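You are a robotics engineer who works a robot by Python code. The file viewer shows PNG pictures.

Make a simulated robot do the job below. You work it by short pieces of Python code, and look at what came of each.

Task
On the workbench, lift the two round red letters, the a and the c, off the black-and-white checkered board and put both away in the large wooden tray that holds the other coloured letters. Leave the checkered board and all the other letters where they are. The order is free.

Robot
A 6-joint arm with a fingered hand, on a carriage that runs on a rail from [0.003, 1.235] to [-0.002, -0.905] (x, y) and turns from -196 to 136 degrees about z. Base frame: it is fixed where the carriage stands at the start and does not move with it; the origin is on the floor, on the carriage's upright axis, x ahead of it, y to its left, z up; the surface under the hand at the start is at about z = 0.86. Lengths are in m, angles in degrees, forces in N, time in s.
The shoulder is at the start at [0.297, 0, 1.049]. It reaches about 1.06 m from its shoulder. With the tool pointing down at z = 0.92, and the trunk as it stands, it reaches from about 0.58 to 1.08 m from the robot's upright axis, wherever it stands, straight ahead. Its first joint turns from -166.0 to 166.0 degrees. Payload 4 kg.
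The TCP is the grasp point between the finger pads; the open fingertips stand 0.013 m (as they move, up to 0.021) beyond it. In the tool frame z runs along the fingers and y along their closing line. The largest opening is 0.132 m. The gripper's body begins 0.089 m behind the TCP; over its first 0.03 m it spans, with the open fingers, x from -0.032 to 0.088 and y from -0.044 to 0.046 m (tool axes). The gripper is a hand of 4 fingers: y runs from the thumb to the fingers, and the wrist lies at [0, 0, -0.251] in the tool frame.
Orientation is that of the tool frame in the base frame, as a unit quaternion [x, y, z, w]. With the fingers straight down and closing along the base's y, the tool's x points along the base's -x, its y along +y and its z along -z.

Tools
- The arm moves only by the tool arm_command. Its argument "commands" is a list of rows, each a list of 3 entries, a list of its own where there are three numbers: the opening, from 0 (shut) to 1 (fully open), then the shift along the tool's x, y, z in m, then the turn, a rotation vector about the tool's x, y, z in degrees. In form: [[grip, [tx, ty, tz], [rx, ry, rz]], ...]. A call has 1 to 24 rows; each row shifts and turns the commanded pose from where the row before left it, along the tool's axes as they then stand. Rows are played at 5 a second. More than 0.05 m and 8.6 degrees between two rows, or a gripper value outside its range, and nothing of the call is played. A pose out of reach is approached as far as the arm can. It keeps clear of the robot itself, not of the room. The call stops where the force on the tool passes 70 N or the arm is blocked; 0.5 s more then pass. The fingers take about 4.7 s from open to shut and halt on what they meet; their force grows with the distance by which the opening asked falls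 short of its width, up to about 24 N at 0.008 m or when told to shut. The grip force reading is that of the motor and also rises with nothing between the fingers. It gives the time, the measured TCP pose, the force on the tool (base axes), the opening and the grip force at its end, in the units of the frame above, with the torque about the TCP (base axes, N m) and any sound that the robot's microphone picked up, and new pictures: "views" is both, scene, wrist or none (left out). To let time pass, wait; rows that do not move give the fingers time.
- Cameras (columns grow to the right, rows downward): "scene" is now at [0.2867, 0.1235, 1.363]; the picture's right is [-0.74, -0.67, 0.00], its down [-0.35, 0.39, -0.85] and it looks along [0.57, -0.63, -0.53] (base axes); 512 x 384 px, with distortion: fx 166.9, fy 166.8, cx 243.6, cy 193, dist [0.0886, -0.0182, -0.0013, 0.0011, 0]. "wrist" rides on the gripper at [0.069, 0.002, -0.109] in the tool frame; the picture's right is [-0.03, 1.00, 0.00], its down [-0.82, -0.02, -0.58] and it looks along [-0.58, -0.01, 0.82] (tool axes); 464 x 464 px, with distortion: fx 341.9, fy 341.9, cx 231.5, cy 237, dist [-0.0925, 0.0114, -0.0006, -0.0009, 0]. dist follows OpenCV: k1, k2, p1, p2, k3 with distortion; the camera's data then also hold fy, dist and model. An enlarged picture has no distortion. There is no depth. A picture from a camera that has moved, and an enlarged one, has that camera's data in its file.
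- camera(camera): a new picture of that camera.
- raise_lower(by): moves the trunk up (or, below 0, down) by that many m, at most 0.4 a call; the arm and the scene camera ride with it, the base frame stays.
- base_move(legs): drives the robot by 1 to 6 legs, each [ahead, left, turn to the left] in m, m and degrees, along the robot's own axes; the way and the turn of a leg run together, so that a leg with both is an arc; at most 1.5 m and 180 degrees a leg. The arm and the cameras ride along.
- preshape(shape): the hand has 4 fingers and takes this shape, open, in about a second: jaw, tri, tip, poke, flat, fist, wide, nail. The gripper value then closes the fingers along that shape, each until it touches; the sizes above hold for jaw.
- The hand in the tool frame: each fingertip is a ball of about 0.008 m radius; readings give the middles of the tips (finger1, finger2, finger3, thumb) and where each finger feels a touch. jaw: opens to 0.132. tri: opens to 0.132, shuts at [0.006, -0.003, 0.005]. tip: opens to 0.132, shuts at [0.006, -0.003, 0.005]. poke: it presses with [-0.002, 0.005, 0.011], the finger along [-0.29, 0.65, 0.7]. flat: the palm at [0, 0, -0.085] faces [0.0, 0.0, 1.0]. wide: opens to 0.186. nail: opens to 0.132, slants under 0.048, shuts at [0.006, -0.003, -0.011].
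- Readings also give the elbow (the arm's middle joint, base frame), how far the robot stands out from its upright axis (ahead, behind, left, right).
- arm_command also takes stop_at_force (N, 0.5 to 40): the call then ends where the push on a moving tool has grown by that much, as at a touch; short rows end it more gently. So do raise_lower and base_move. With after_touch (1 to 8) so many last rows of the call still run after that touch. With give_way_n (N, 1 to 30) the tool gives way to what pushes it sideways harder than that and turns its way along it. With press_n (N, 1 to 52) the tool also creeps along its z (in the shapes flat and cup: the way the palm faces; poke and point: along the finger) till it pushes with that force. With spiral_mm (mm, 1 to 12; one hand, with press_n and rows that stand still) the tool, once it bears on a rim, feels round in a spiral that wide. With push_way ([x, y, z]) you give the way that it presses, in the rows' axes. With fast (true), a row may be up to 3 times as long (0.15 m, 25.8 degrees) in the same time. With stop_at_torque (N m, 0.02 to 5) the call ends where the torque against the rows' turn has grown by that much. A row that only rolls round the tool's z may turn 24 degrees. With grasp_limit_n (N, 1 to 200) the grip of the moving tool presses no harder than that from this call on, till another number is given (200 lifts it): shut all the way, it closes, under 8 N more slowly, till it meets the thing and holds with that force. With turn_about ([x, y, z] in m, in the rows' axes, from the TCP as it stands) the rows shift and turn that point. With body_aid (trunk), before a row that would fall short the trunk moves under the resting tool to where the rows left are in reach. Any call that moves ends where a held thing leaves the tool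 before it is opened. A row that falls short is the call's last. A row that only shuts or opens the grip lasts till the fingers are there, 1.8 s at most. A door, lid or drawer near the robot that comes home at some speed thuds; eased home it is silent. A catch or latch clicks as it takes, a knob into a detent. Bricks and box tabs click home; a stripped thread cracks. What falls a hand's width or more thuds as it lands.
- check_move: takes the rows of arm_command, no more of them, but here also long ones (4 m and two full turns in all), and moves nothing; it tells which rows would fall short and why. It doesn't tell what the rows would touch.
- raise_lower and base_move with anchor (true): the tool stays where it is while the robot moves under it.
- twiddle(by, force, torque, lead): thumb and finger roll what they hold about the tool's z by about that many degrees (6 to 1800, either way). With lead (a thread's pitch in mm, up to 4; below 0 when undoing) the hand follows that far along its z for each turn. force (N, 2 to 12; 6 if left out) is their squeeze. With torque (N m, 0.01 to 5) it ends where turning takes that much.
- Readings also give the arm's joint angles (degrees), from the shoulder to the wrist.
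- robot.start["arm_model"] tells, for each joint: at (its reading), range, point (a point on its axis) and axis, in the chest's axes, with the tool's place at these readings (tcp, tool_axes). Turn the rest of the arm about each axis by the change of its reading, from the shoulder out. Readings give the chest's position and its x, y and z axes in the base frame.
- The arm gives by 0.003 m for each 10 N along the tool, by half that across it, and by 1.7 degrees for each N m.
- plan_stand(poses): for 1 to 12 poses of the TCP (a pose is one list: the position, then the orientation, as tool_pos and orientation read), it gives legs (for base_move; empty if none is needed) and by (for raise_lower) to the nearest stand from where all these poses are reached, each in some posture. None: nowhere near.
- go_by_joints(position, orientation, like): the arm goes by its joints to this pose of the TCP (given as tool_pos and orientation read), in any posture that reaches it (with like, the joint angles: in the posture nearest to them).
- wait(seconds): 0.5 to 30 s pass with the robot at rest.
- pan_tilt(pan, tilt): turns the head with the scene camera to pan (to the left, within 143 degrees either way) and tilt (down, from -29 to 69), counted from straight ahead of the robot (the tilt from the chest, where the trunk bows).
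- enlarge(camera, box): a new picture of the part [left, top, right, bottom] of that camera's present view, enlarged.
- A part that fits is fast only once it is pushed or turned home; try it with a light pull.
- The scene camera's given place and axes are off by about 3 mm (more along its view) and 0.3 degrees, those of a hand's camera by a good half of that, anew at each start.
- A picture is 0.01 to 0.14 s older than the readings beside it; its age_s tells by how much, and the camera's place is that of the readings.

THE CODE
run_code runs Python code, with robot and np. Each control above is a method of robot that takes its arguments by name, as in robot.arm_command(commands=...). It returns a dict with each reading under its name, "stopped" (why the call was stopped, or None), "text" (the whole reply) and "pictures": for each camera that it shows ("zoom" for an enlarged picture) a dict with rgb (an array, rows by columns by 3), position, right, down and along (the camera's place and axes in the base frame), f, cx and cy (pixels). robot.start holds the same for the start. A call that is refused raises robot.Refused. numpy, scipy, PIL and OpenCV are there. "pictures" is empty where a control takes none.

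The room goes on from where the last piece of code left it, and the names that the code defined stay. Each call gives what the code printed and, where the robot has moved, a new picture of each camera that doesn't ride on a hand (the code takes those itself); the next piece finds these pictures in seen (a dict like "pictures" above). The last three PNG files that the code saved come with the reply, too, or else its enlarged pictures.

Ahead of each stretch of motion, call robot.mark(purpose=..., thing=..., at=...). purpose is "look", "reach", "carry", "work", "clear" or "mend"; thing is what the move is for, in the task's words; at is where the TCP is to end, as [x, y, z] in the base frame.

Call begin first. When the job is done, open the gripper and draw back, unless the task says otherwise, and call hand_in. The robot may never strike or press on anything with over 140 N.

Request:
begin()

```text
The code runs in /workdir/runs/start0.
time: 0.0
tool_pos: [0.7192, 0.2063, 1.0913]
orientation: [0.001, 1.0, 0.0, 0.0]
contact_force: [0.8, -0.3, -0.1]
moment: [0.02, -0.01, 0.03]
grip_width: 0.132
grasp_force: 0.1
shape: jaw
fingertips: [[0.0178, 0.0731, 0.0045], [-0.0179, 0.0737, 0.0049], [-0.0188, -0.0742, 0.0052], [0.0182, -0.0746, 0.0051]]
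joint angles: [-26.1, 9.7, 0.0, 104.3, 0.0, 65.9, -63.9]
elbow: [0.3948, 0.0476, 1.4598]
trunk travel left (down, up): [-0.364, 0.264]
robot x, y, heading: [0.0014, -0.0066, -0.2]
stands out: [0.776, 0.3, 1.465, 1.135]
chest position: [0.2964, 0.0003, 1.0489]
chest axes: [[1.0, 0.0, 0.0], [0.0, 1.0, 0.0], [0.0, 0.0, 1.0]]
head pan, tilt: [-47.8, 31.7]
at 0 s; pictures: scene
```

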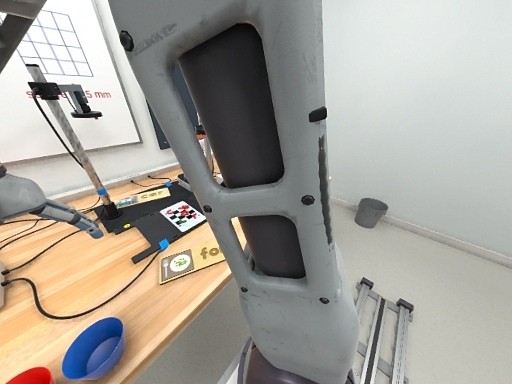

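```python
from PIL import Image
s=robot.start
print({k:v for k,v in s.items() if k not in('pictures','text')})
for k,p in s['pictures'].items(): print(k,{a:b for a,b in p.items() if a!='rgb'})
w=robot.camera(camera='wrist')
p=w['pictures']['wrist']; print({a:b for a,b in p.items() if a!='rgb'})
Image.fromarray(p['rgb']).resize((928,928),Image.LANCZOS).save('w.png')
z=robot.enlarge(camera='scene',box=[90,150,260,290])
Image.fromarray(z['pictures']['zoom']['rgb']).save('z.png')
print({a:b for a,b in z['pictures']['zoom'].items() if a!='rgb'})
```

```text
{'stopped': None, 'time': 0.0, 'tool_pos': [0.7192, 0.2063, 1.0913], 'orientation': [0.001, 1.0, 0.0, 0.0], 'contact_force': [0.8, -0.3, -0.1], 'moment': [0.02, -0.01, 0.03], 'grip_width': 0.132, 'grasp_force': 0.1, 'shape': 'jaw', 'fingertips': [[0.0178, 0.0731, 0.0045], [-0.0179, 0.0737, 0.0049], [-0.0188, -0.0742, 0.0052], [0.0182, -0.0746, 0.0051]], 'joint angles': [-26.1, 9.7, 0.0, 104.3, 0.0, 65.9, -63.9], 'elbow': [0.3948, 0.0476, 1.4598], 'trunk travel left (down, up)': [-0.364, 0.264], 'robot x, y, heading': [0.0014, -0.0066, -0.2], 'stands out': [0.776, 0.3, 1.465, 1.135], 'chest position': [0.2964, 0.0003, 1.0489], 'chest axes': [[1.0, 0.0, 0.0], [0.0, 1.0, 0.0], [0.0, 0.0, 1.0]], 'head pan, tilt': [-47.8, 31.7], 'arm_model': {'at': [-26.07, 9.74, 0.0, 104.31, 0.0, 65.94, -63.94], 'range': [[-164.0, 164.0], [-84.0, 118.0], [0.0, 0.0], [2.0, 147.0], [-164.0, 164.0], [-115.0, 115.0], [-172.0, 172.0]], 'point': [[0.0, 0.0, -0.1625], [0.0, 0.0, 0.0], [0.0193, 0.0095, 0.1254], [0.0999, 0.0489, 0.4111], [0.2133, 0.1043, 0.3986], [0.423, 0.2069, 0.2944], [0.423, 0.2069, 0.2244]], 'axis': [[0.0, 0.0, -1.0], [-0.4394, 0.8983, 0.0], [0.0, 0.0, 0.0], [-0.4394, 0.8983, 0.0], [0.8203, 0.4013, -0.4076], [-0.4394, 0.8983, 0.0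], [0.0001, 0.0, -1.0]], 'slides': [False, False, False, False, False, False, False], 'tcp': [0.423, 0.2069, 0.0431], 'tool_axes': [[-1.0, -0.0001, -0.0001], [-0.0001, 1.0, 0.0], [0.0001, 0.0, -1.0]]}}
scene {'position': array([0.2867, 0.1235, 1.363 ]), 'right': array([-0.7412, -0.6713,  0.    ]), 'down': array([-0.3525,  0.3891, -0.8511]), 'along': array([ 0.5714, -0.6308, -0.525 ]), 'f': 166.9, 'cx': 243.6, 'cy': 193.0, 'fy': 166.8, 'dist': array([ 0.0886, -0.0182, -0.0013,  0.0011,  0.    ]), 'model': 'radial', 'age_s': 0.02}
wrist {'position': array([0.6505, 0.2094, 1.2007]), 'right': array([2.470e-02, 9.997e-01, 1.000e-04]), 'down': array([ 0.8164, -0.0202,  0.5772]), 'along': array([ 0.577 , -0.0142, -0.8167]), 'f': 341.9, 'cx': 231.5, 'cy': 237.0, 'fy': 341.9, 'dist': array([-0.0925,  0.0114, -0.0006, -0.0009,  0.    ]), 'model': 'radial', 'age_s': 0.035}
{'position': array([0.6505, 0.2094, 1.2007]), 'right': array([2.470e-02, 9.997e-01, 1.000e-04]), 'down': array([ 0.8164, -0.0202,  0.5772]), 'along': array([ 0.577 , -0.0142, -0.8167]), 'f': 341.9, 'cx': 231.5, 'cy': 237.0, 'fy': 341.9, 'dist': array([-0.0925,  0.0114, -0.0006, -0.0009,  0.    ]), 'model': 'radial', 'age_s': 0.035}
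{'position': array([0.2867, 0.1235, 1.363 ]), 'right': array([-0.7412, -0.6713,  0.    ]), 'down': array([-0.3525,  0.3891, -0.8511]), 'along': array([ 0.5714, -0.6308, -0.525 ]), 'f': 466.6, 'cx': 436.6, 'cy': 119.2, 'age_s': 0.02}
at 0 s; pictures: w.png, z.png
```

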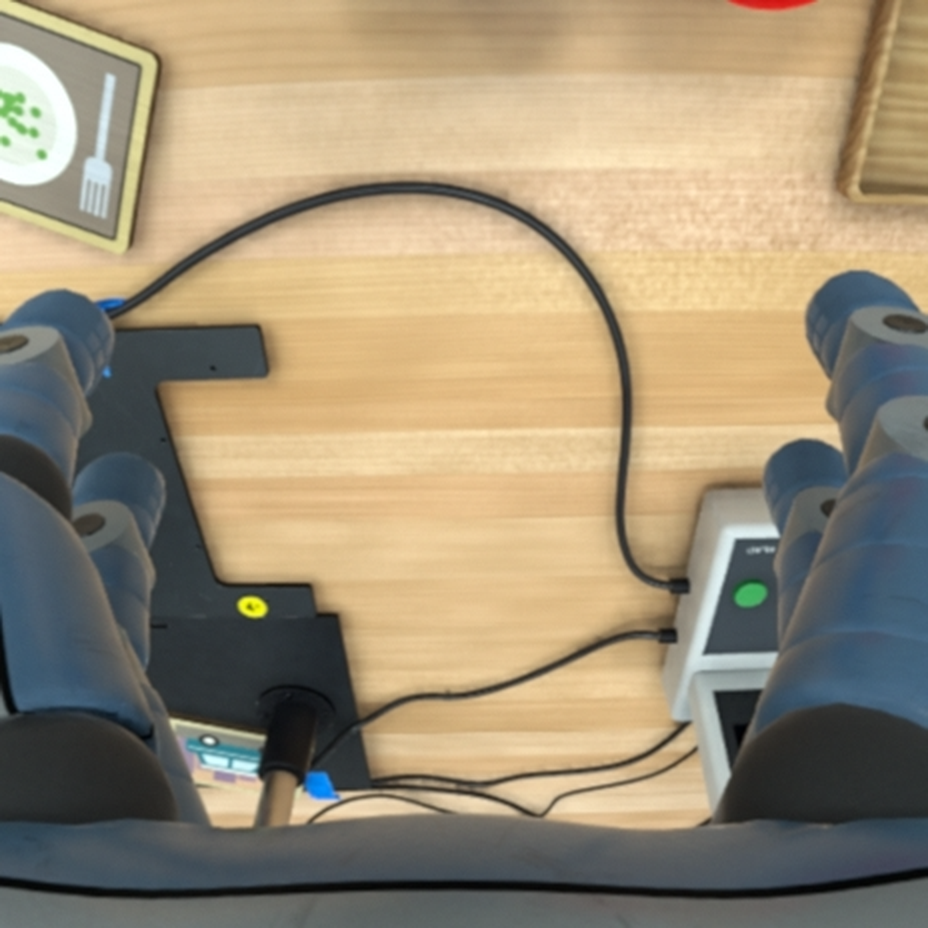

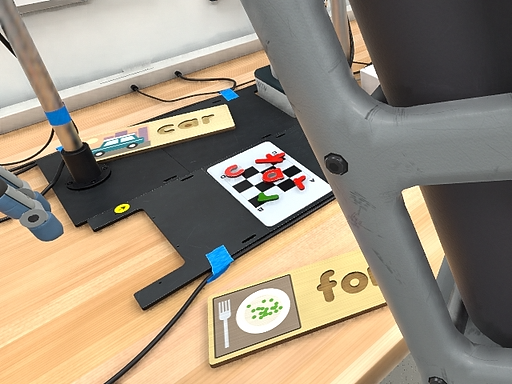

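```python
def meta(p): return {a:b for a,b in p.items() if a!='rgb'}
z=robot.enlarge(camera='scene',box=[155,192,215,237])
zb0=z['pictures']['zoom']; print(meta(zb0))
Image.fromarray(zb0['rgb']).resize((1024,768),Image.LANCZOS).save('z.png')
w0=p
robot.mark(purpose='look',thing='large wooden tray',at=s['tool_pos'])
r=robot.pan_tilt(pan=25,tilt=38)
print(r['text'])
sc1=r['pictures']['scene']; print(meta(sc1))
Image.fromarray(sc1['rgb']).resize((1024,768),Image.LANCZOS).save('s.png')
```

```text
{'position': array([0.2867, 0.1235, 1.363 ]), 'right': array([-0.7412, -0.6713,  0.    ]), 'down': array([-0.3525,  0.3891, -0.8511]), 'along': array([ 0.5714, -0.6308, -0.525 ]), 'f': 1432.0, 'cx': 750.3, 'cy': 8.5, 'age_s': 0.02}
time: 1.9
tool_pos: [0.7192, 0.2063, 1.0913]
orientation: [0.001, 1.0, 0.0, 0.0]
contact_force: [0.0, 0.0, 0.4]
moment: [0.02, 0.01, -0.04]
grip_width: 0.132
grasp_force: 0.0
shape: jaw
fingertips: [[0.0178, 0.0731, 0.0045], [-0.0179, 0.0737, 0.0049], [-0.0188, -0.0742, 0.0052], [0.0182, -0.0746, 0.0051]]
joint angles: [-26.1, 9.7, 0.0, 104.3, 0.0, 65.9, -63.9]
elbow: [0.3948, 0.0476, 1.4598]
trunk travel left (down, up): [-0.364, 0.264]
robot x, y, heading: [0.0014, -0.0066, -0.2]
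stands out: [0.776, 0.3, 1.465, 1.135]
chest position: [0.2964, 0.0003, 1.0489]
chest axes: [[1.0, 0.0, 0.0], [0.0, 1.0, 0.0], [0.0, 0.0, 1.0]]
head pan, tilt: [24.9, 38.0]
{'position': array([0.3048, 0.2263, 1.3532]), 'right': array([ 0.4206, -0.9073,  0.    ]), 'down': array([-0.5587, -0.259 , -0.7879]), 'along': array([ 0.7148,  0.3314, -0.6159]), 'f': 166.9, 'cx': 243.6, 'cy': 193.0, 'fy': 166.8, 'dist': array([ 0.0886, -0.0182, -0.0013,  0.0011,  0.    ]), 'model': 'radial', 'age_s': 0.033}
at 2 s; pictures: scene, z.png, s.png
```

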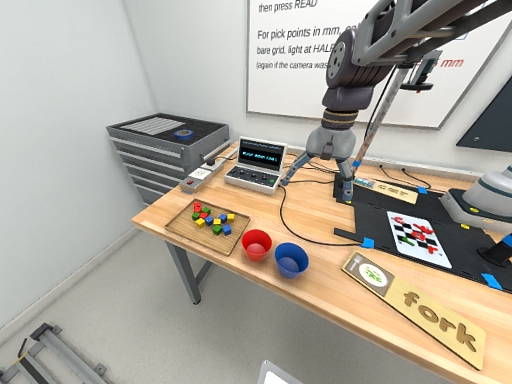

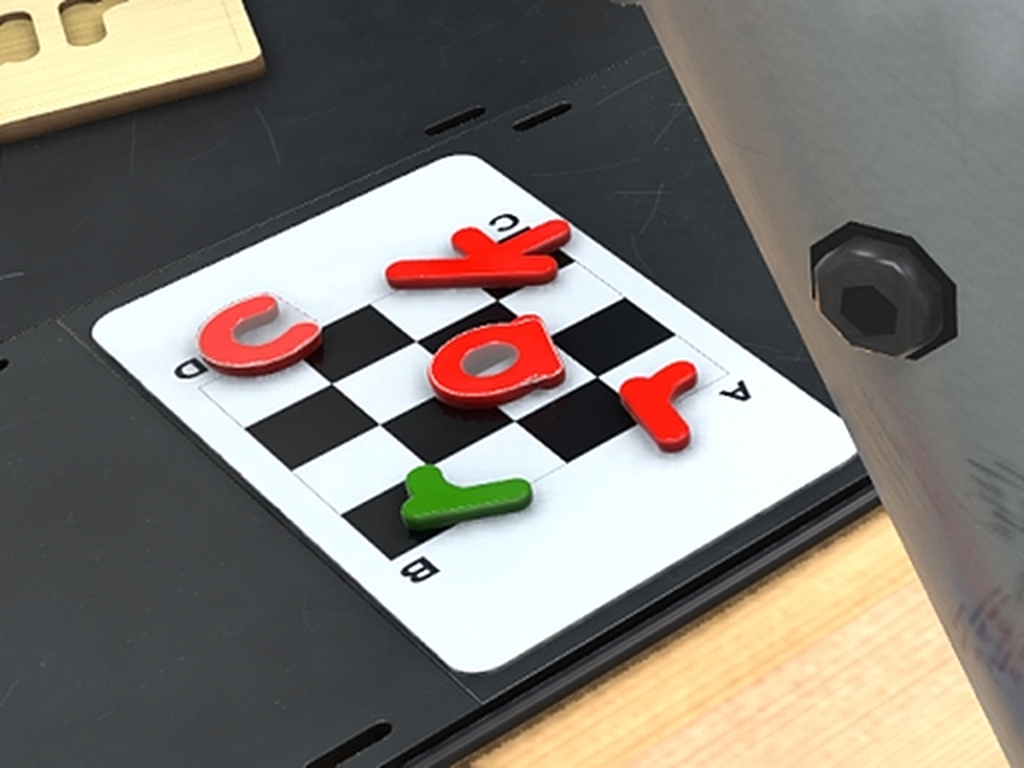

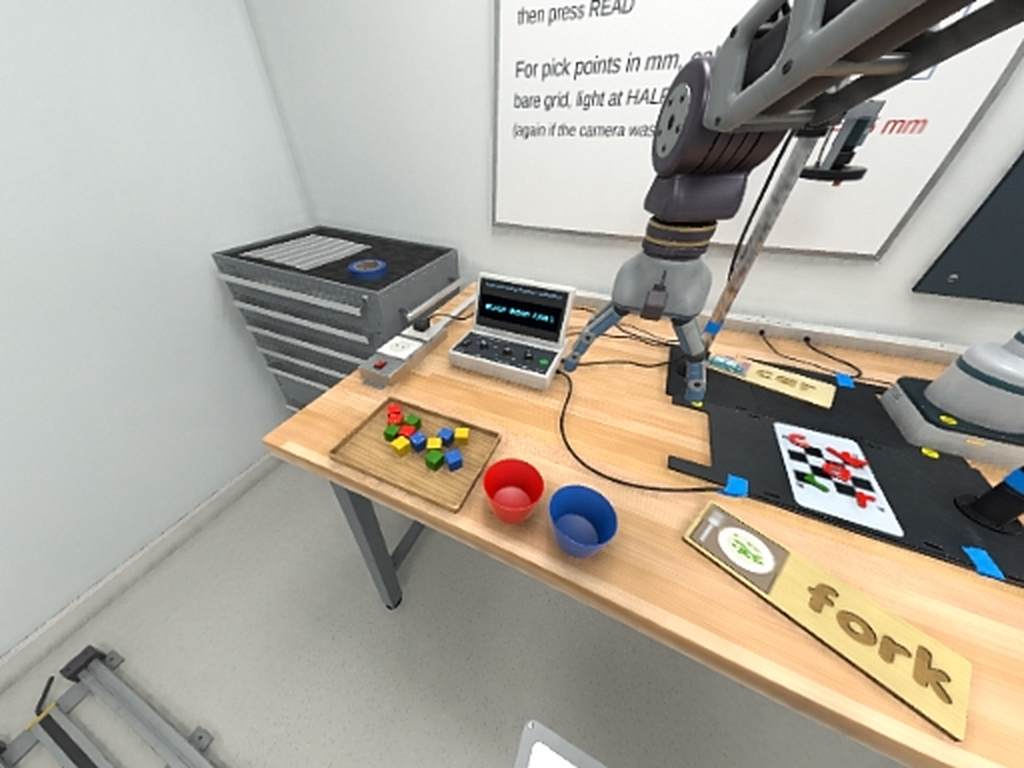

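```python
def zoom(box,cam='scene',name=None,size=None):
    z=robot.enlarge(camera=cam,box=box)['pictures']['zoom']
    if name:
        im=Image.fromarray(z['rgb']); im.resize((im.width*2,im.height*2),Image.LANCZOS).save(name)
    return z
zt=zoom([155,185,260,264],name='a.png')
zb1=zoom([378,205,462,273],name='b.png'); print(meta(zb1),zb1['rgb'].shape)
r=robot.pan_tilt(pan=-15,tilt=33)
sc2=r['pictures']['scene']; print(meta(sc2))
Image.fromarray(sc2['rgb']).resize((1024,768),Image.LANCZOS).save('s.png')
```

```text
{'position': array([0.3048, 0.2263, 1.3532]), 'right': array([ 0.4206, -0.9073,  0.    ]), 'down': array([-0.5587, -0.259 , -0.7879]), 'along': array([ 0.7148,  0.3314, -0.6159]), 'f': 992.8, 'cx': -715.3, 'cy': -67.0, 'age_s': 0.033} (384, 512, 3)
{'position': array([0.3125, 0.1668, 1.3609]), 'right': array([-0.26  , -0.9656,  0.    ]), 'down': array([-0.5257,  0.1416, -0.8388]), 'along': array([ 0.81  , -0.2181, -0.5444]), 'f': 166.9, 'cx': 243.6, 'cy': 193.0, 'fy': 166.8, 'dist': array([ 0.0886, -0.0182, -0.0013,  0.0011,  0.    ]), 'model': 'radial', 'age_s': 0.034}
at 3 s; pictures: scene, a.png, b.png, s.png
```

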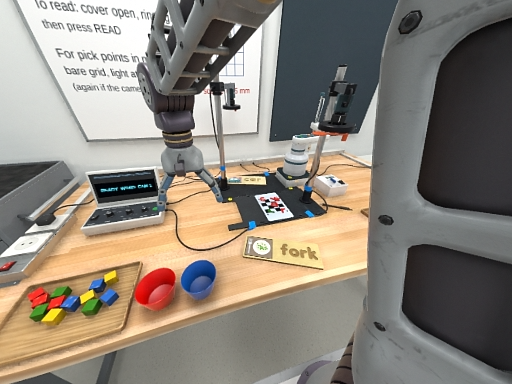

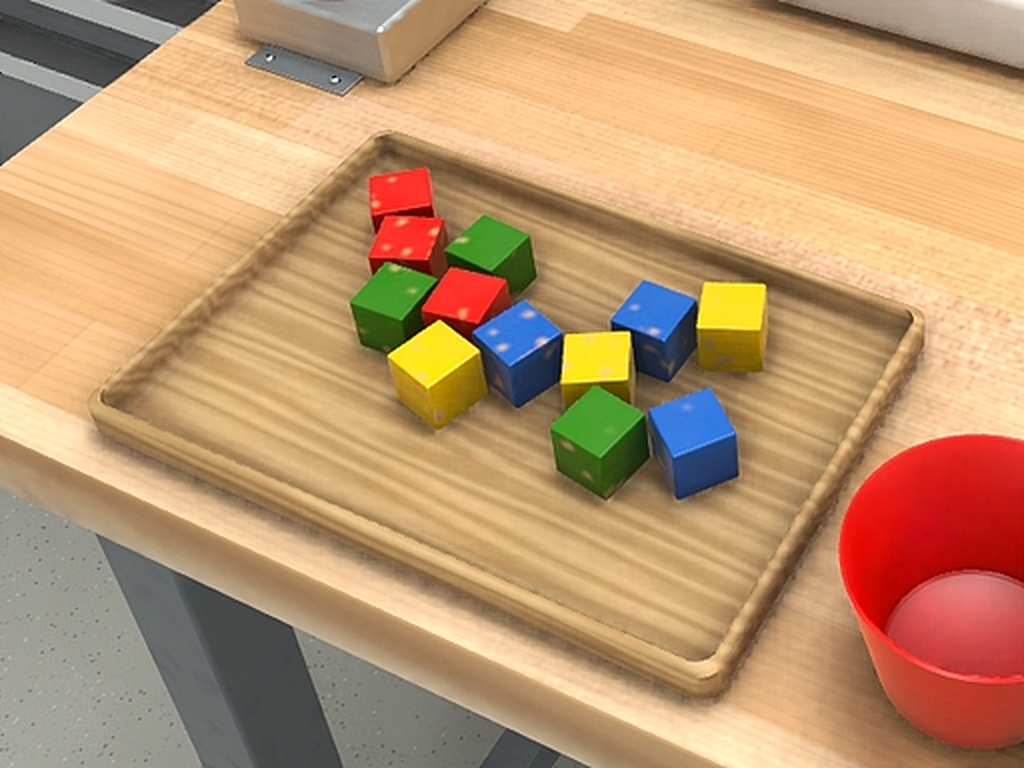

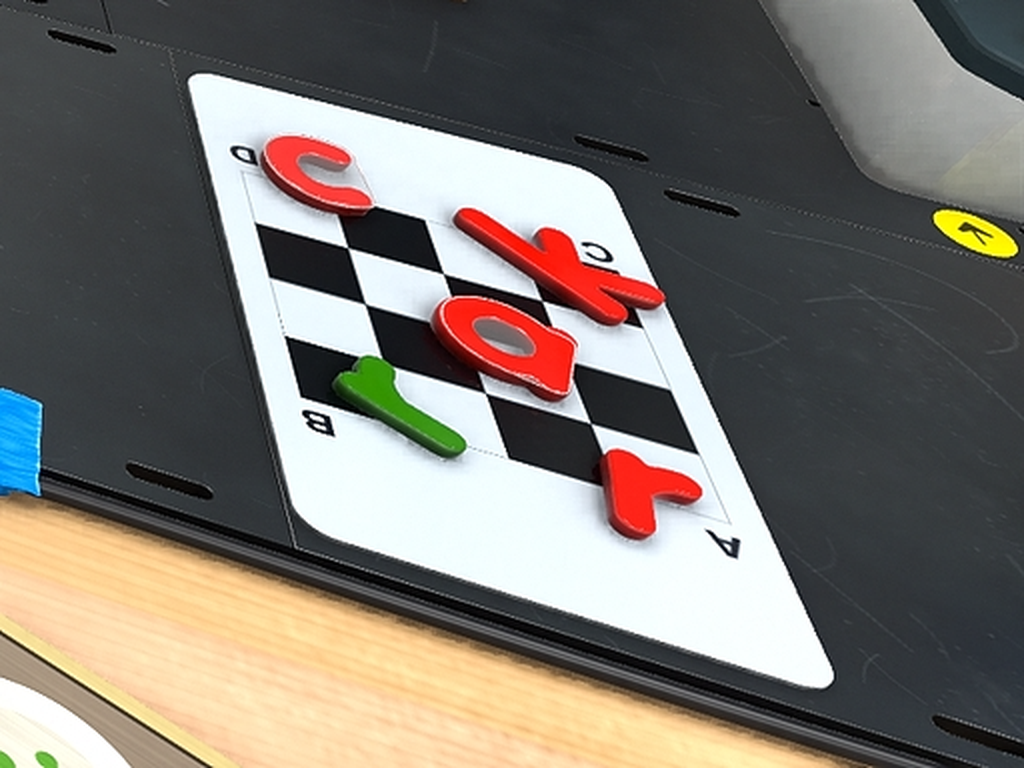

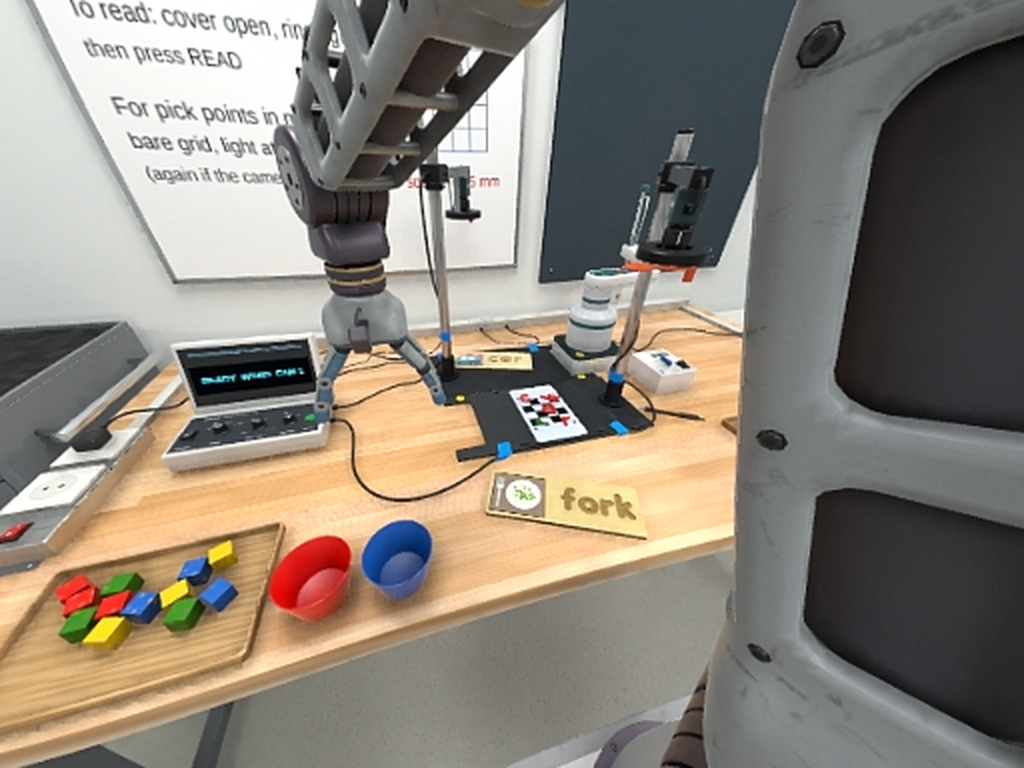

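```python
import cv2
from scipy.spatial.transform import Rotation as Rot
def ray(p,u,v):
    fy=p.get('fy',p['f'])
    if 'dist' in p and p['dist'] is not None:
        K=np.array([[p['f'],0,p['cx']],[0,fy,p['cy']],[0,0,1.]])
        x,y=cv2.undistortPointsIter(np.array([[[u,v]]],float),K,np.array(p['dist'],float),None,None,(3,100,1e-9))[0,0]
    else: x,y=(u-p['cx'])/p['f'],(v-p['cy'])/fy
    d=x*np.array(p['right'])+y*np.array(p['down'])+np.array(p['along'])
    return np.array(p['position']),d/np.linalg.norm(d)
def onz(p,u,v,z):
    o,d=ray(p,u,v); return o+d*(z-o[2])/d[2]
def tri(*obs):
    A=np.zeros((3,3));b=np.zeros(3);rs=[ray(*o) for o in obs]
    for o,d in rs:
        M=np.eye(3)-np.outer(d,d);A+=M;b+=M@o
    X=np.linalg.solve(A,b)
    return X,[round(float(np.linalg.norm(np.cross(X-o,d))),4) for o,d in rs]
def proj(p,X):
    d=np.array(X)-p['position'];x=d@p['right']/(d@p['along']);y=d@p['down']/(d@p['along'])
    if 'dist' in p:
        k1,k2,p1,p2,k3=p['dist'];r2=x*x+y*y;k=1+k1*r2+k2*r2*r2
        x,y=x*k+2*p1*x*y+p2*(r2+2*x*x),y*k+p1*(r2+2*y*y)+2*p2*x*y
    return np.array([p['cx']+p['f']*x,p['cy']+p.get('fy',p['f'])*y])
np.set_printoptions(precision=4,suppress=True)
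h=lambda u,v:((u+.5)/2-.5,(v+.5)/2-.5)
for a,b in [((332,383),(347,247)),((380,424),(364,302)),((515,420),(486,392)),((599,378),(591,424)),((567,462),(508,457)),((246,428),(255,224)),((393,559),(302,396))]:
    print(tri((zb0,*h(*a)),(zb1,*h(*b))))
print('tray corner',onz(sc2,*h(722,421),.87))
print('pole R base',onz(sc2,*h(612,402),.87),'pole L',onz(sc2,*h(447,378),.87))
zp=zoom([270,55,400,230],name='a.png'); print(meta(zp),zp['rgb'].shape)
zq=zoom([190,70,270,200],name='b.png');print(meta(zq),zq['rgb'].shape)
zb2=zoom([245,185,305,230],name='c.png')
```

```text
(array([ 0.9607, -0.1265,  0.845 ]), [0.0023, 0.0023])
(array([ 0.936 , -0.1271,  0.8437]), [0.002, 0.002])
(array([ 0.9071, -0.1523,  0.8456]), [0.0021, 0.0021])
(array([ 0.9073, -0.1792,  0.8444]), [0.0021, 0.0021])
(array([ 0.882 , -0.1528,  0.8444]), [0.0021, 0.0021])
(array([ 0.9591, -0.1001,  0.8457]), [0.0023, 0.0023])
(array([ 0.8818, -0.1005,  0.8448]), [0.0019, 0.0019])
tray corner [ 0.7669 -0.5019  0.87  ]
pole R base [ 0.8936 -0.3102  0.87  ] pole L [1.115  0.0691 0.87  ]
{'position': array([0.3125, 0.1668, 1.3609]), 'right': array([-0.26  , -0.9656,  0.    ]), 'down': array([-0.5257,  0.1416, -0.8388]), 'along': array([ 0.81  , -0.2181, -0.5444]), 'f': 381.4, 'cx': 59.3, 'cy': 299.7, 'age_s': 0.034} (384, 512, 3)
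{'position': array([0.3125, 0.1668, 1.3609]), 'right': array([-0.26  , -0.9656,  0.    ]), 'down': array([-0.5257,  0.1416, -0.8388]), 'along': array([ 0.81  , -0.2181, -0.5444]), 'f': 512.6, 'cx': 297.2, 'cy': 362.4, 'age_s': 0.034} (384, 512, 3)
at 3 s; pictures: a.png, b.png, c.png
```

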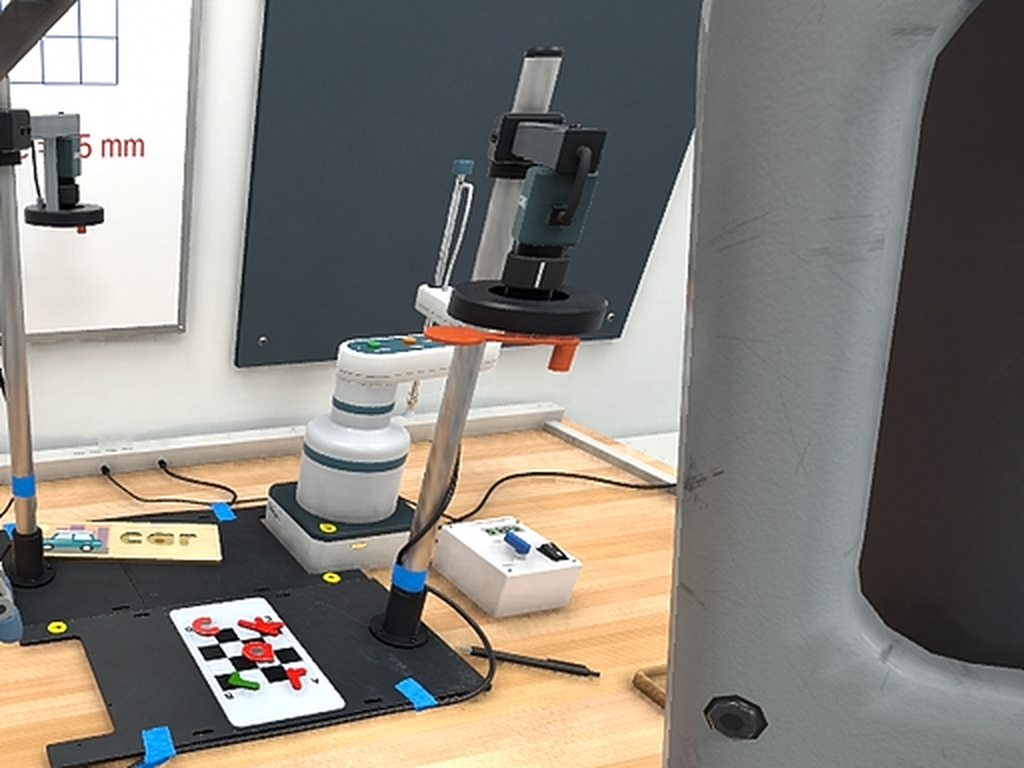

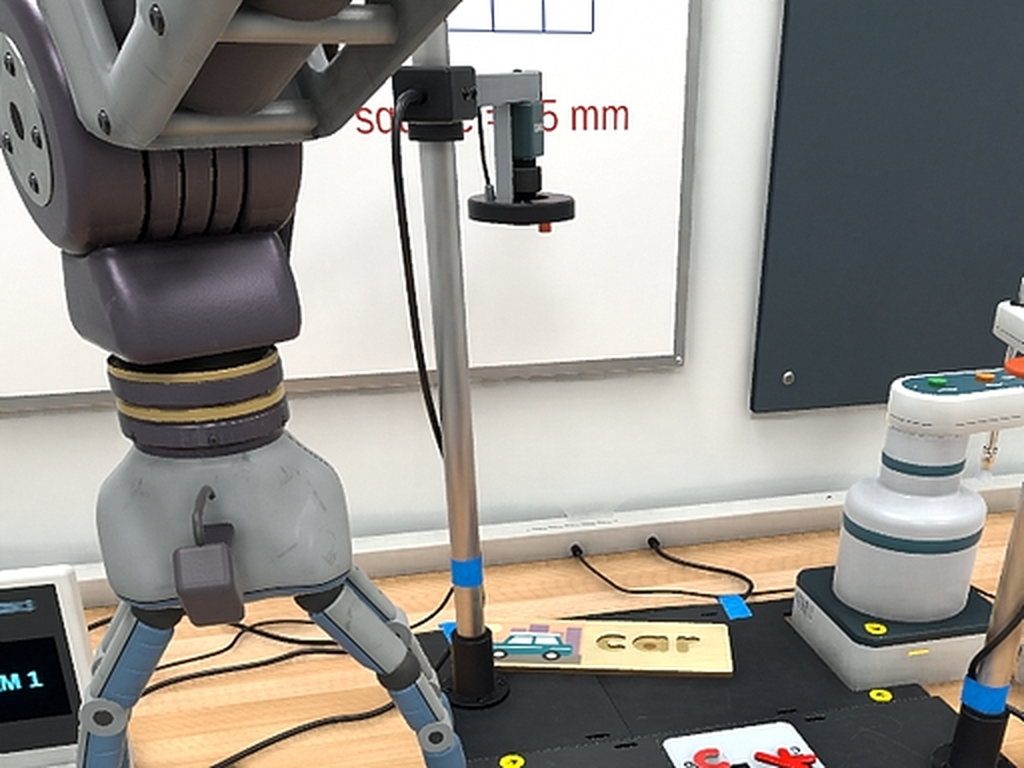

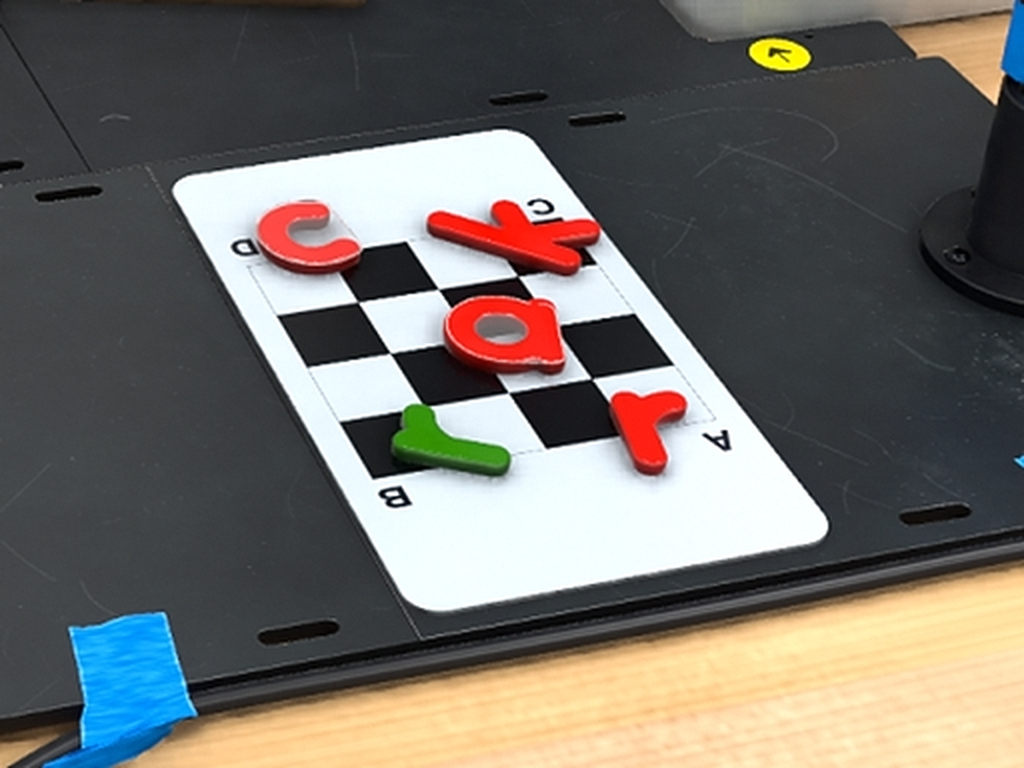

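```python
sc0=robot.start['pictures']['scene']
print('L ring',tri((zq,*h(522,207)),(sc1,*h(833,173)),(sc0,87,114)))
print('L pole base',tri((zq,*h(474,692)),(sc0,111,214),(w0,*h(295,712))))
print('yellow',tri((zp,*h(57,627)),(w0,*h(252,606))))
print('fork corner',tri((sc2,*h(496,472)),(w0,*h(124,251))))
# ring sizes
def ang(p,a,b): return np.arccos(ray(p,*h(*a))[1]@ray(p,*h(*b))[1])
print(ang(zq,(468,207),(576,207)),ang(zp,(449,302),(607,313)))
for nm,uv in dict(ring=(528,307),body=(555,205),top=(585,132),clamp=(520,140),ptop=(544,50),knob=(562,370),cover=(428,335)).items():
    o,d=ray(zp,*h(*uv)); print(nm,[o+d*t for t in (.55,.62,.7,.76)])
print('R base',onz(zp,*h(400,632),.868))
for nm,uv in dict(a=(505,332),c=(308,235)).items(): print(nm,onz(zb2,*h(*uv),.874))
pts=[(358,302),(389,353),(511,393),(593,378),(276,316),(375,479),(441,289)]
print(np.array([onz(zb2,*h(*q),.868) for q in pts]))
```

```text
L ring (array([ 1.2768, -0.0287,  1.2538]), [0.0012, 0.0035, 0.0025])
L pole base (array([1.079 , 0.0717, 0.9006]), [0.0026, 0.0061, 0.0053])
yellow (array([0.9794, 0.0584, 0.8862]), [0.0035, 0.0035])
fork corner (array([0.7472, 0.0349, 0.8663]), [0.0025, 0.0025])
0.09356501409779876 0.15687532086328085
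ring [array([ 0.7131, -0.196 ,  1.2588]), array([ 0.7641, -0.2421,  1.2458]), array([ 0.8224, -0.2949,  1.231 ]), array([ 0.8661, -0.3345,  1.2198])]
body [array([ 0.7191, -0.2004,  1.3129]), array([ 0.7709, -0.2472,  1.3068]), array([ 0.83  , -0.3006,  1.2998]), array([ 0.8744, -0.3407,  1.2946])]
top [array([ 0.7174, -0.2053,  1.3485]), array([ 0.7689, -0.2526,  1.3469]), array([ 0.8278, -0.3067,  1.3451]), array([ 0.872 , -0.3473,  1.3437])]
clamp [array([ 0.7378, -0.1815,  1.3443]), array([ 0.792 , -0.2258,  1.3422]), array([ 0.8538, -0.2765,  1.3398]), array([ 0.9002, -0.3145,  1.3379])]
ptop [array([ 0.737 , -0.182 ,  1.3854]), array([ 0.791 , -0.2264,  1.3885]), array([ 0.8528, -0.2772,  1.3921]), array([ 0.8991, -0.3152,  1.3948])]
knob [array([ 0.6887, -0.2113,  1.2267]), array([ 0.7366, -0.2594,  1.2096]), array([ 0.7914, -0.3144,  1.1901]), array([ 0.8324, -0.3556,  1.1755])]
cover [array([ 0.743 , -0.1526,  1.2381]), array([ 0.7978, -0.1933,  1.2224]), array([ 0.8605, -0.2398,  1.2046]), array([ 0.9074, -0.2746,  1.1912])]
R base [ 0.901  -0.3159  0.868 ]
a [ 0.9005 -0.1451  0.874 ]
c [ 0.9601 -0.108   0.874 ]
[[ 0.9323 -0.1135  0.868 ]
 [ 0.9071 -0.113   0.868 ]
 [ 0.8811 -0.139   0.868 ]
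 [ 0.8814 -0.164   0.868 ]
 [ 0.9321 -0.0881  0.868 ]
 [ 0.8562 -0.0886  0.868 ]
 [ 0.932  -0.1394  0.868 ]]
at 3 s; pictures: none, as the robot has not moved
```

```python
Image.fromarray(sc0['rgb'][100:180,170:250]).resize((800,800),Image.BICUBIC).save('a.png')
za=zoom([110,0,310,150],name='b.png'); print(meta(za))
zh=zoom([300,60,372,145],name='c.png'); print(meta(zh))
print(proj(za,[0.7192,0.2063,1.3423])*2)
print('edge',[onz(sc2,*h(*q),.86) for q in [(735,535),(400,640),(100,735)]])
```

```text
{'position': array([0.3125, 0.1668, 1.3609]), 'right': array([-0.26  , -0.9656,  0.    ]), 'down': array([-0.5257,  0.1416, -0.8388]), 'along': array([ 0.81  , -0.2181, -0.5444]), 'f': 443.5, 'cx': 338.9, 'cy': 483.3, 'age_s': 0.034}
{'position': array([0.3125, 0.1668, 1.3609]), 'right': array([-0.26  , -0.9656,  0.    ]), 'down': array([-0.5257,  0.1416, -0.8388]), 'along': array([ 0.81  , -0.2181, -0.5444]), 'f': 796.2, 'cx': -163.0, 'cy': 601.4, 'age_s': 0.034}
[292.1554 450.3621]
edge [array([ 0.5374, -0.2993,  0.86  ]), array([0.526 , 0.2226, 0.86  ]), array([0.5305, 0.5167, 0.86  ])]
at 3 s; pictures: a.png, b.png, c.png
```

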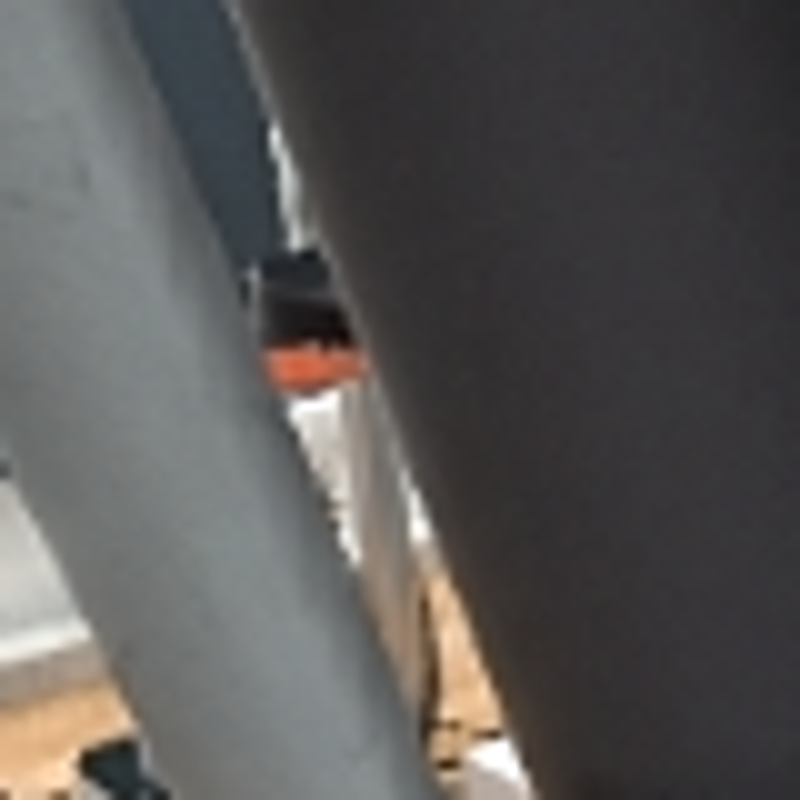

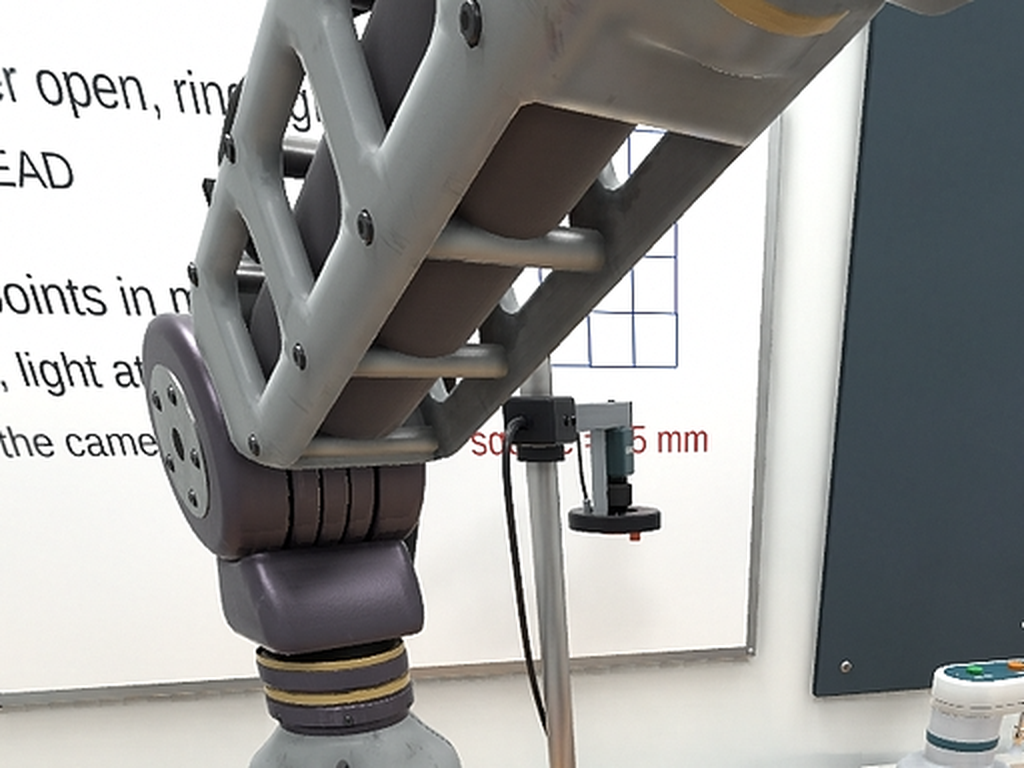

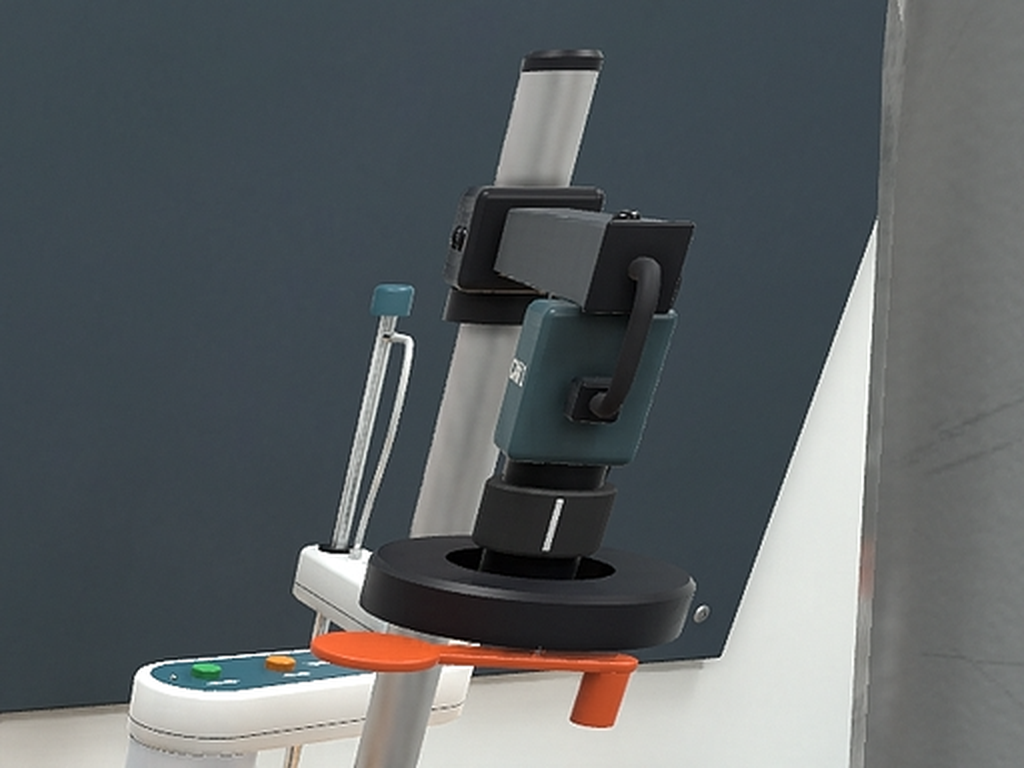

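```python
print('cover',tri((zh,*h(376,647)),(sc0,200,136)))
print('ring left',tri((zh,*h(366,590)),(sc0,195,131)))
o,d=ray(zh,*h(376,647)); print([o+d*t for t in (.52,.55,.58,.61)], ang(zh,(311,646),(440,650)))
o,d=ray(zh,*h(530,590)); print([o+d*t for t in (.56,.59,.62)], ang(zh,(363,580),(695,600)))
o,d=ray(za,*h(178,442)); W=np.array([0.7192,0.2063,1.3423]); ax=np.array([-.4394,.8983,0])
print(np.linalg.lstsq(np.c_[d,-ax],W-o,rcond=None)[0])
def ortho(p,z,x0,x1,y0,y1,res=0.0002):
    xs=np.arange(x1,x0,-res); ys=np.arange(y1,y0,-res)
    X,Y=np.meshgrid(xs,ys,indexing='ij'); P=np.stack([X,Y,np.full_like(X,z)],-1)
    uv=proj(p,P.reshape(-1,3)).reshape(2,*X.shape).astype(np.float32)
    im=cv2.remap(p['rgb'],uv[0],uv[1],cv2.INTER_CUBIC)
    return im,xs,ys
def grid(im,xs,ys,step=0.02):
    im=im.copy()
    for x in np.arange(np.ceil(xs[-1]/step)*step,xs[0],step):
        r=int(round((xs[0]-x)/(xs[0]-xs[1]))); cv2.line(im,(0,r),(im.shape[1],r),(0,200,255),1); cv2.putText(im,'%.2f'%x,(2,r-2),0,.45,(255,255,0),1)
    for y in np.arange(np.ceil(ys[-1]/step)*step,ys[0],step):
        c=int(round((ys[0]-y)/(ys[0]-ys[1]))); cv2.line(im,(c,0),(c,im.shape[0]),(0,200,255),1); cv2.putText(im,'%.2f'%y,(c+2,12),0,.45,(255,255,0),1)
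    return im
Image.fromarray(grid(*ortho(zb2,.873,.82,1.0,-.23,-.05))).save('a.png')
```

```text
cover (array([ 0.8188, -0.2323,  1.2174]), [0.0013, 0.0013])
ring left (array([ 0.7633, -0.1799,  1.2504]), [0.0004, 0.0004])
[array([ 0.711 , -0.1473,  1.247 ]), array([ 0.734 , -0.1654,  1.2404]), array([ 0.7569, -0.1835,  1.2338]), array([ 0.7799, -0.2016,  1.2272])] 0.06551785457386942
[array([ 0.7202, -0.2029,  1.2575]), array([ 0.7421, -0.2227,  1.252 ]), array([ 0.7639, -0.2425,  1.2464])] 0.15742903354687515
[0.397 0.039]
at 3 s; pictures: a.png
```

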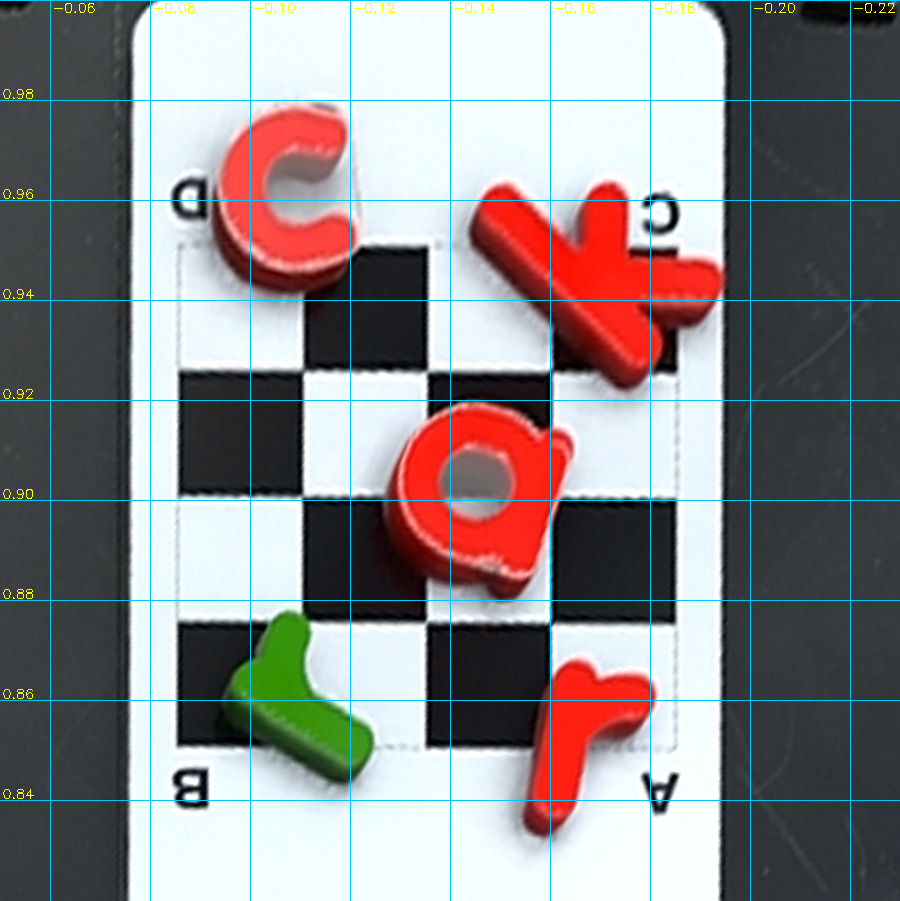

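```python
from scipy.spatial.transform import Slerp
from scipy.interpolate import CubicSpline
R0=Rot.from_quat([0,1,0,0])
def Ry(deg): return R0*Rot.from_rotvec([0,0,np.radians(deg)])
st=r
def rows_for(pts,R1,grip,step=0.04,n=None,start=None,rot_end=1.0):
    s0=start or st
    p0=np.array(s0['tool_pos']);Ra=Rot.from_quat(s0['orientation'])
    P=np.array([p0]+[np.array(q,float) for q in pts])
    L=np.r_[0,np.cumsum(np.linalg.norm(np.diff(P,axis=0),axis=1))]
    cs=CubicSpline(L,P,bc_type='natural')
    a=np.degrees((Ra.inv()*R1).magnitude())
    n=n or int(max(2,np.ceil(L[-1]/step)+2,np.ceil(a/7.5/rot_end)+2))
    wv=np.minimum(1,np.minimum(np.arange(1,n+1),np.arange(n,0,-1))/3); u=np.cumsum(wv)/wv.sum()
    sl=Slerp([0,1],Rot.concatenate([Ra,R1]))
    rows=[];pp=p0;Rp=Ra;path=[]
    for i,t in enumerate(u):
        q=cs(t*L[-1]);Rq=sl(min(1,t/rot_end))
        g=grip(t) if callable(grip) else grip
        rows.append([float(g),Rp.inv().apply(q-pp).tolist(),np.degrees((Rp.inv()*Rq).as_rotvec()).tolist()])
        pp,Rp=q,Rq;path.append(q)
    return rows,np.array(path)
def show(r):
    for k in ('stopped','time','tool_pos','orientation','contact_force','grip_width','grasp_force','fingertips','joint angles','elbow'): print(k,r.get(k))
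    for k in r:
        if 'touch' in k or 'sound' in k: print(k,r[k])
def play(rows,**kw):
    global st
    for i in range(0,len(rows),24):
        st=robot.arm_command(commands=rows[i:i+24],**kw)
        if st['stopped']: break
    show(st); return st
def save(p,name,k=2):
    im=Image.fromarray(p['rgb']); im.resize((im.width*k,im.height*k),Image.LANCZOS).save(name)
tgt=[0.955,-0.105,0.935]
rows,path=rows_for([tgt],Ry(86),0.34)
print(len(rows),robot.check_move(commands=rows)['text'])
robot.mark(purpose='reach',thing='red letter c',at=[0.958,-0.11,0.88])
st=robot.preshape(shape='nail'); print(st['text'])
play(rows,views='wrist')
wc1=st['pictures']['wrist']; save(wc1,'w.png')
```

```text
14 every row is in reach
fingertips at the last pose, as now bent (base frame): [[1.028, -0.081, 0.931], [1.031, -0.116, 0.931], [0.883, -0.127, 0.931], [0.881, -0.091, 0.931]]
time: 4.2
tool_pos: [0.7192, 0.2063, 1.0913]
orientation: [0.001, 1.0, 0.0, 0.0]
contact_force: [-0.3, 0.8, 0.4]
moment: [-0.03, -0.05, 0.01]
grip_width: 0.132
grasp_force: 0.1
shape: nail
fingertips: [[0.0178, 0.0731, 0.0045], [-0.0179, 0.0737, 0.0049], [-0.0188, -0.0742, 0.0052], [0.0182, -0.0746, 0.0051]]
joint angles: [-26.1, 9.7, 0.0, 104.3, 0.0, 65.9, -63.9]
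elbow: [0.3948, 0.0476, 1.4598]
trunk travel left (down, up): [-0.364, 0.264]
robot x, y, heading: [0.0014, -0.0066, -0.2]
stands out: [0.776, 0.3, 1.465, 1.135]
chest position: [0.2964, 0.0003, 1.0489]
chest axes: [[1.0, 0.0, 0.0], [0.0, 1.0, 0.0], [0.0, 0.0, 1.0]]
head pan, tilt: [-15.1, 33.0]
stopped None
time 7.5
tool_pos [0.9564, -0.1046, 0.9354]
orientation [0.681, 0.732, -0.001, 0.001]
contact_force [0.7, 0.2, 0.0]
grip_width 0.0472
grasp_force 0.1
fingertips [[0.0175, 0.0297, -0.0108], [-0.018, 0.0307, -0.0107], [-0.0177, -0.03, -0.0106], [0.0187, -0.0311, -0.0113]]
joint angles [9.0, 43.2, 0.0, 75.4, -0.1, 61.5, -13.0]
elbow [0.6135, -0.0503, 1.3302]
at 7 s; pictures: scene, w.png
```

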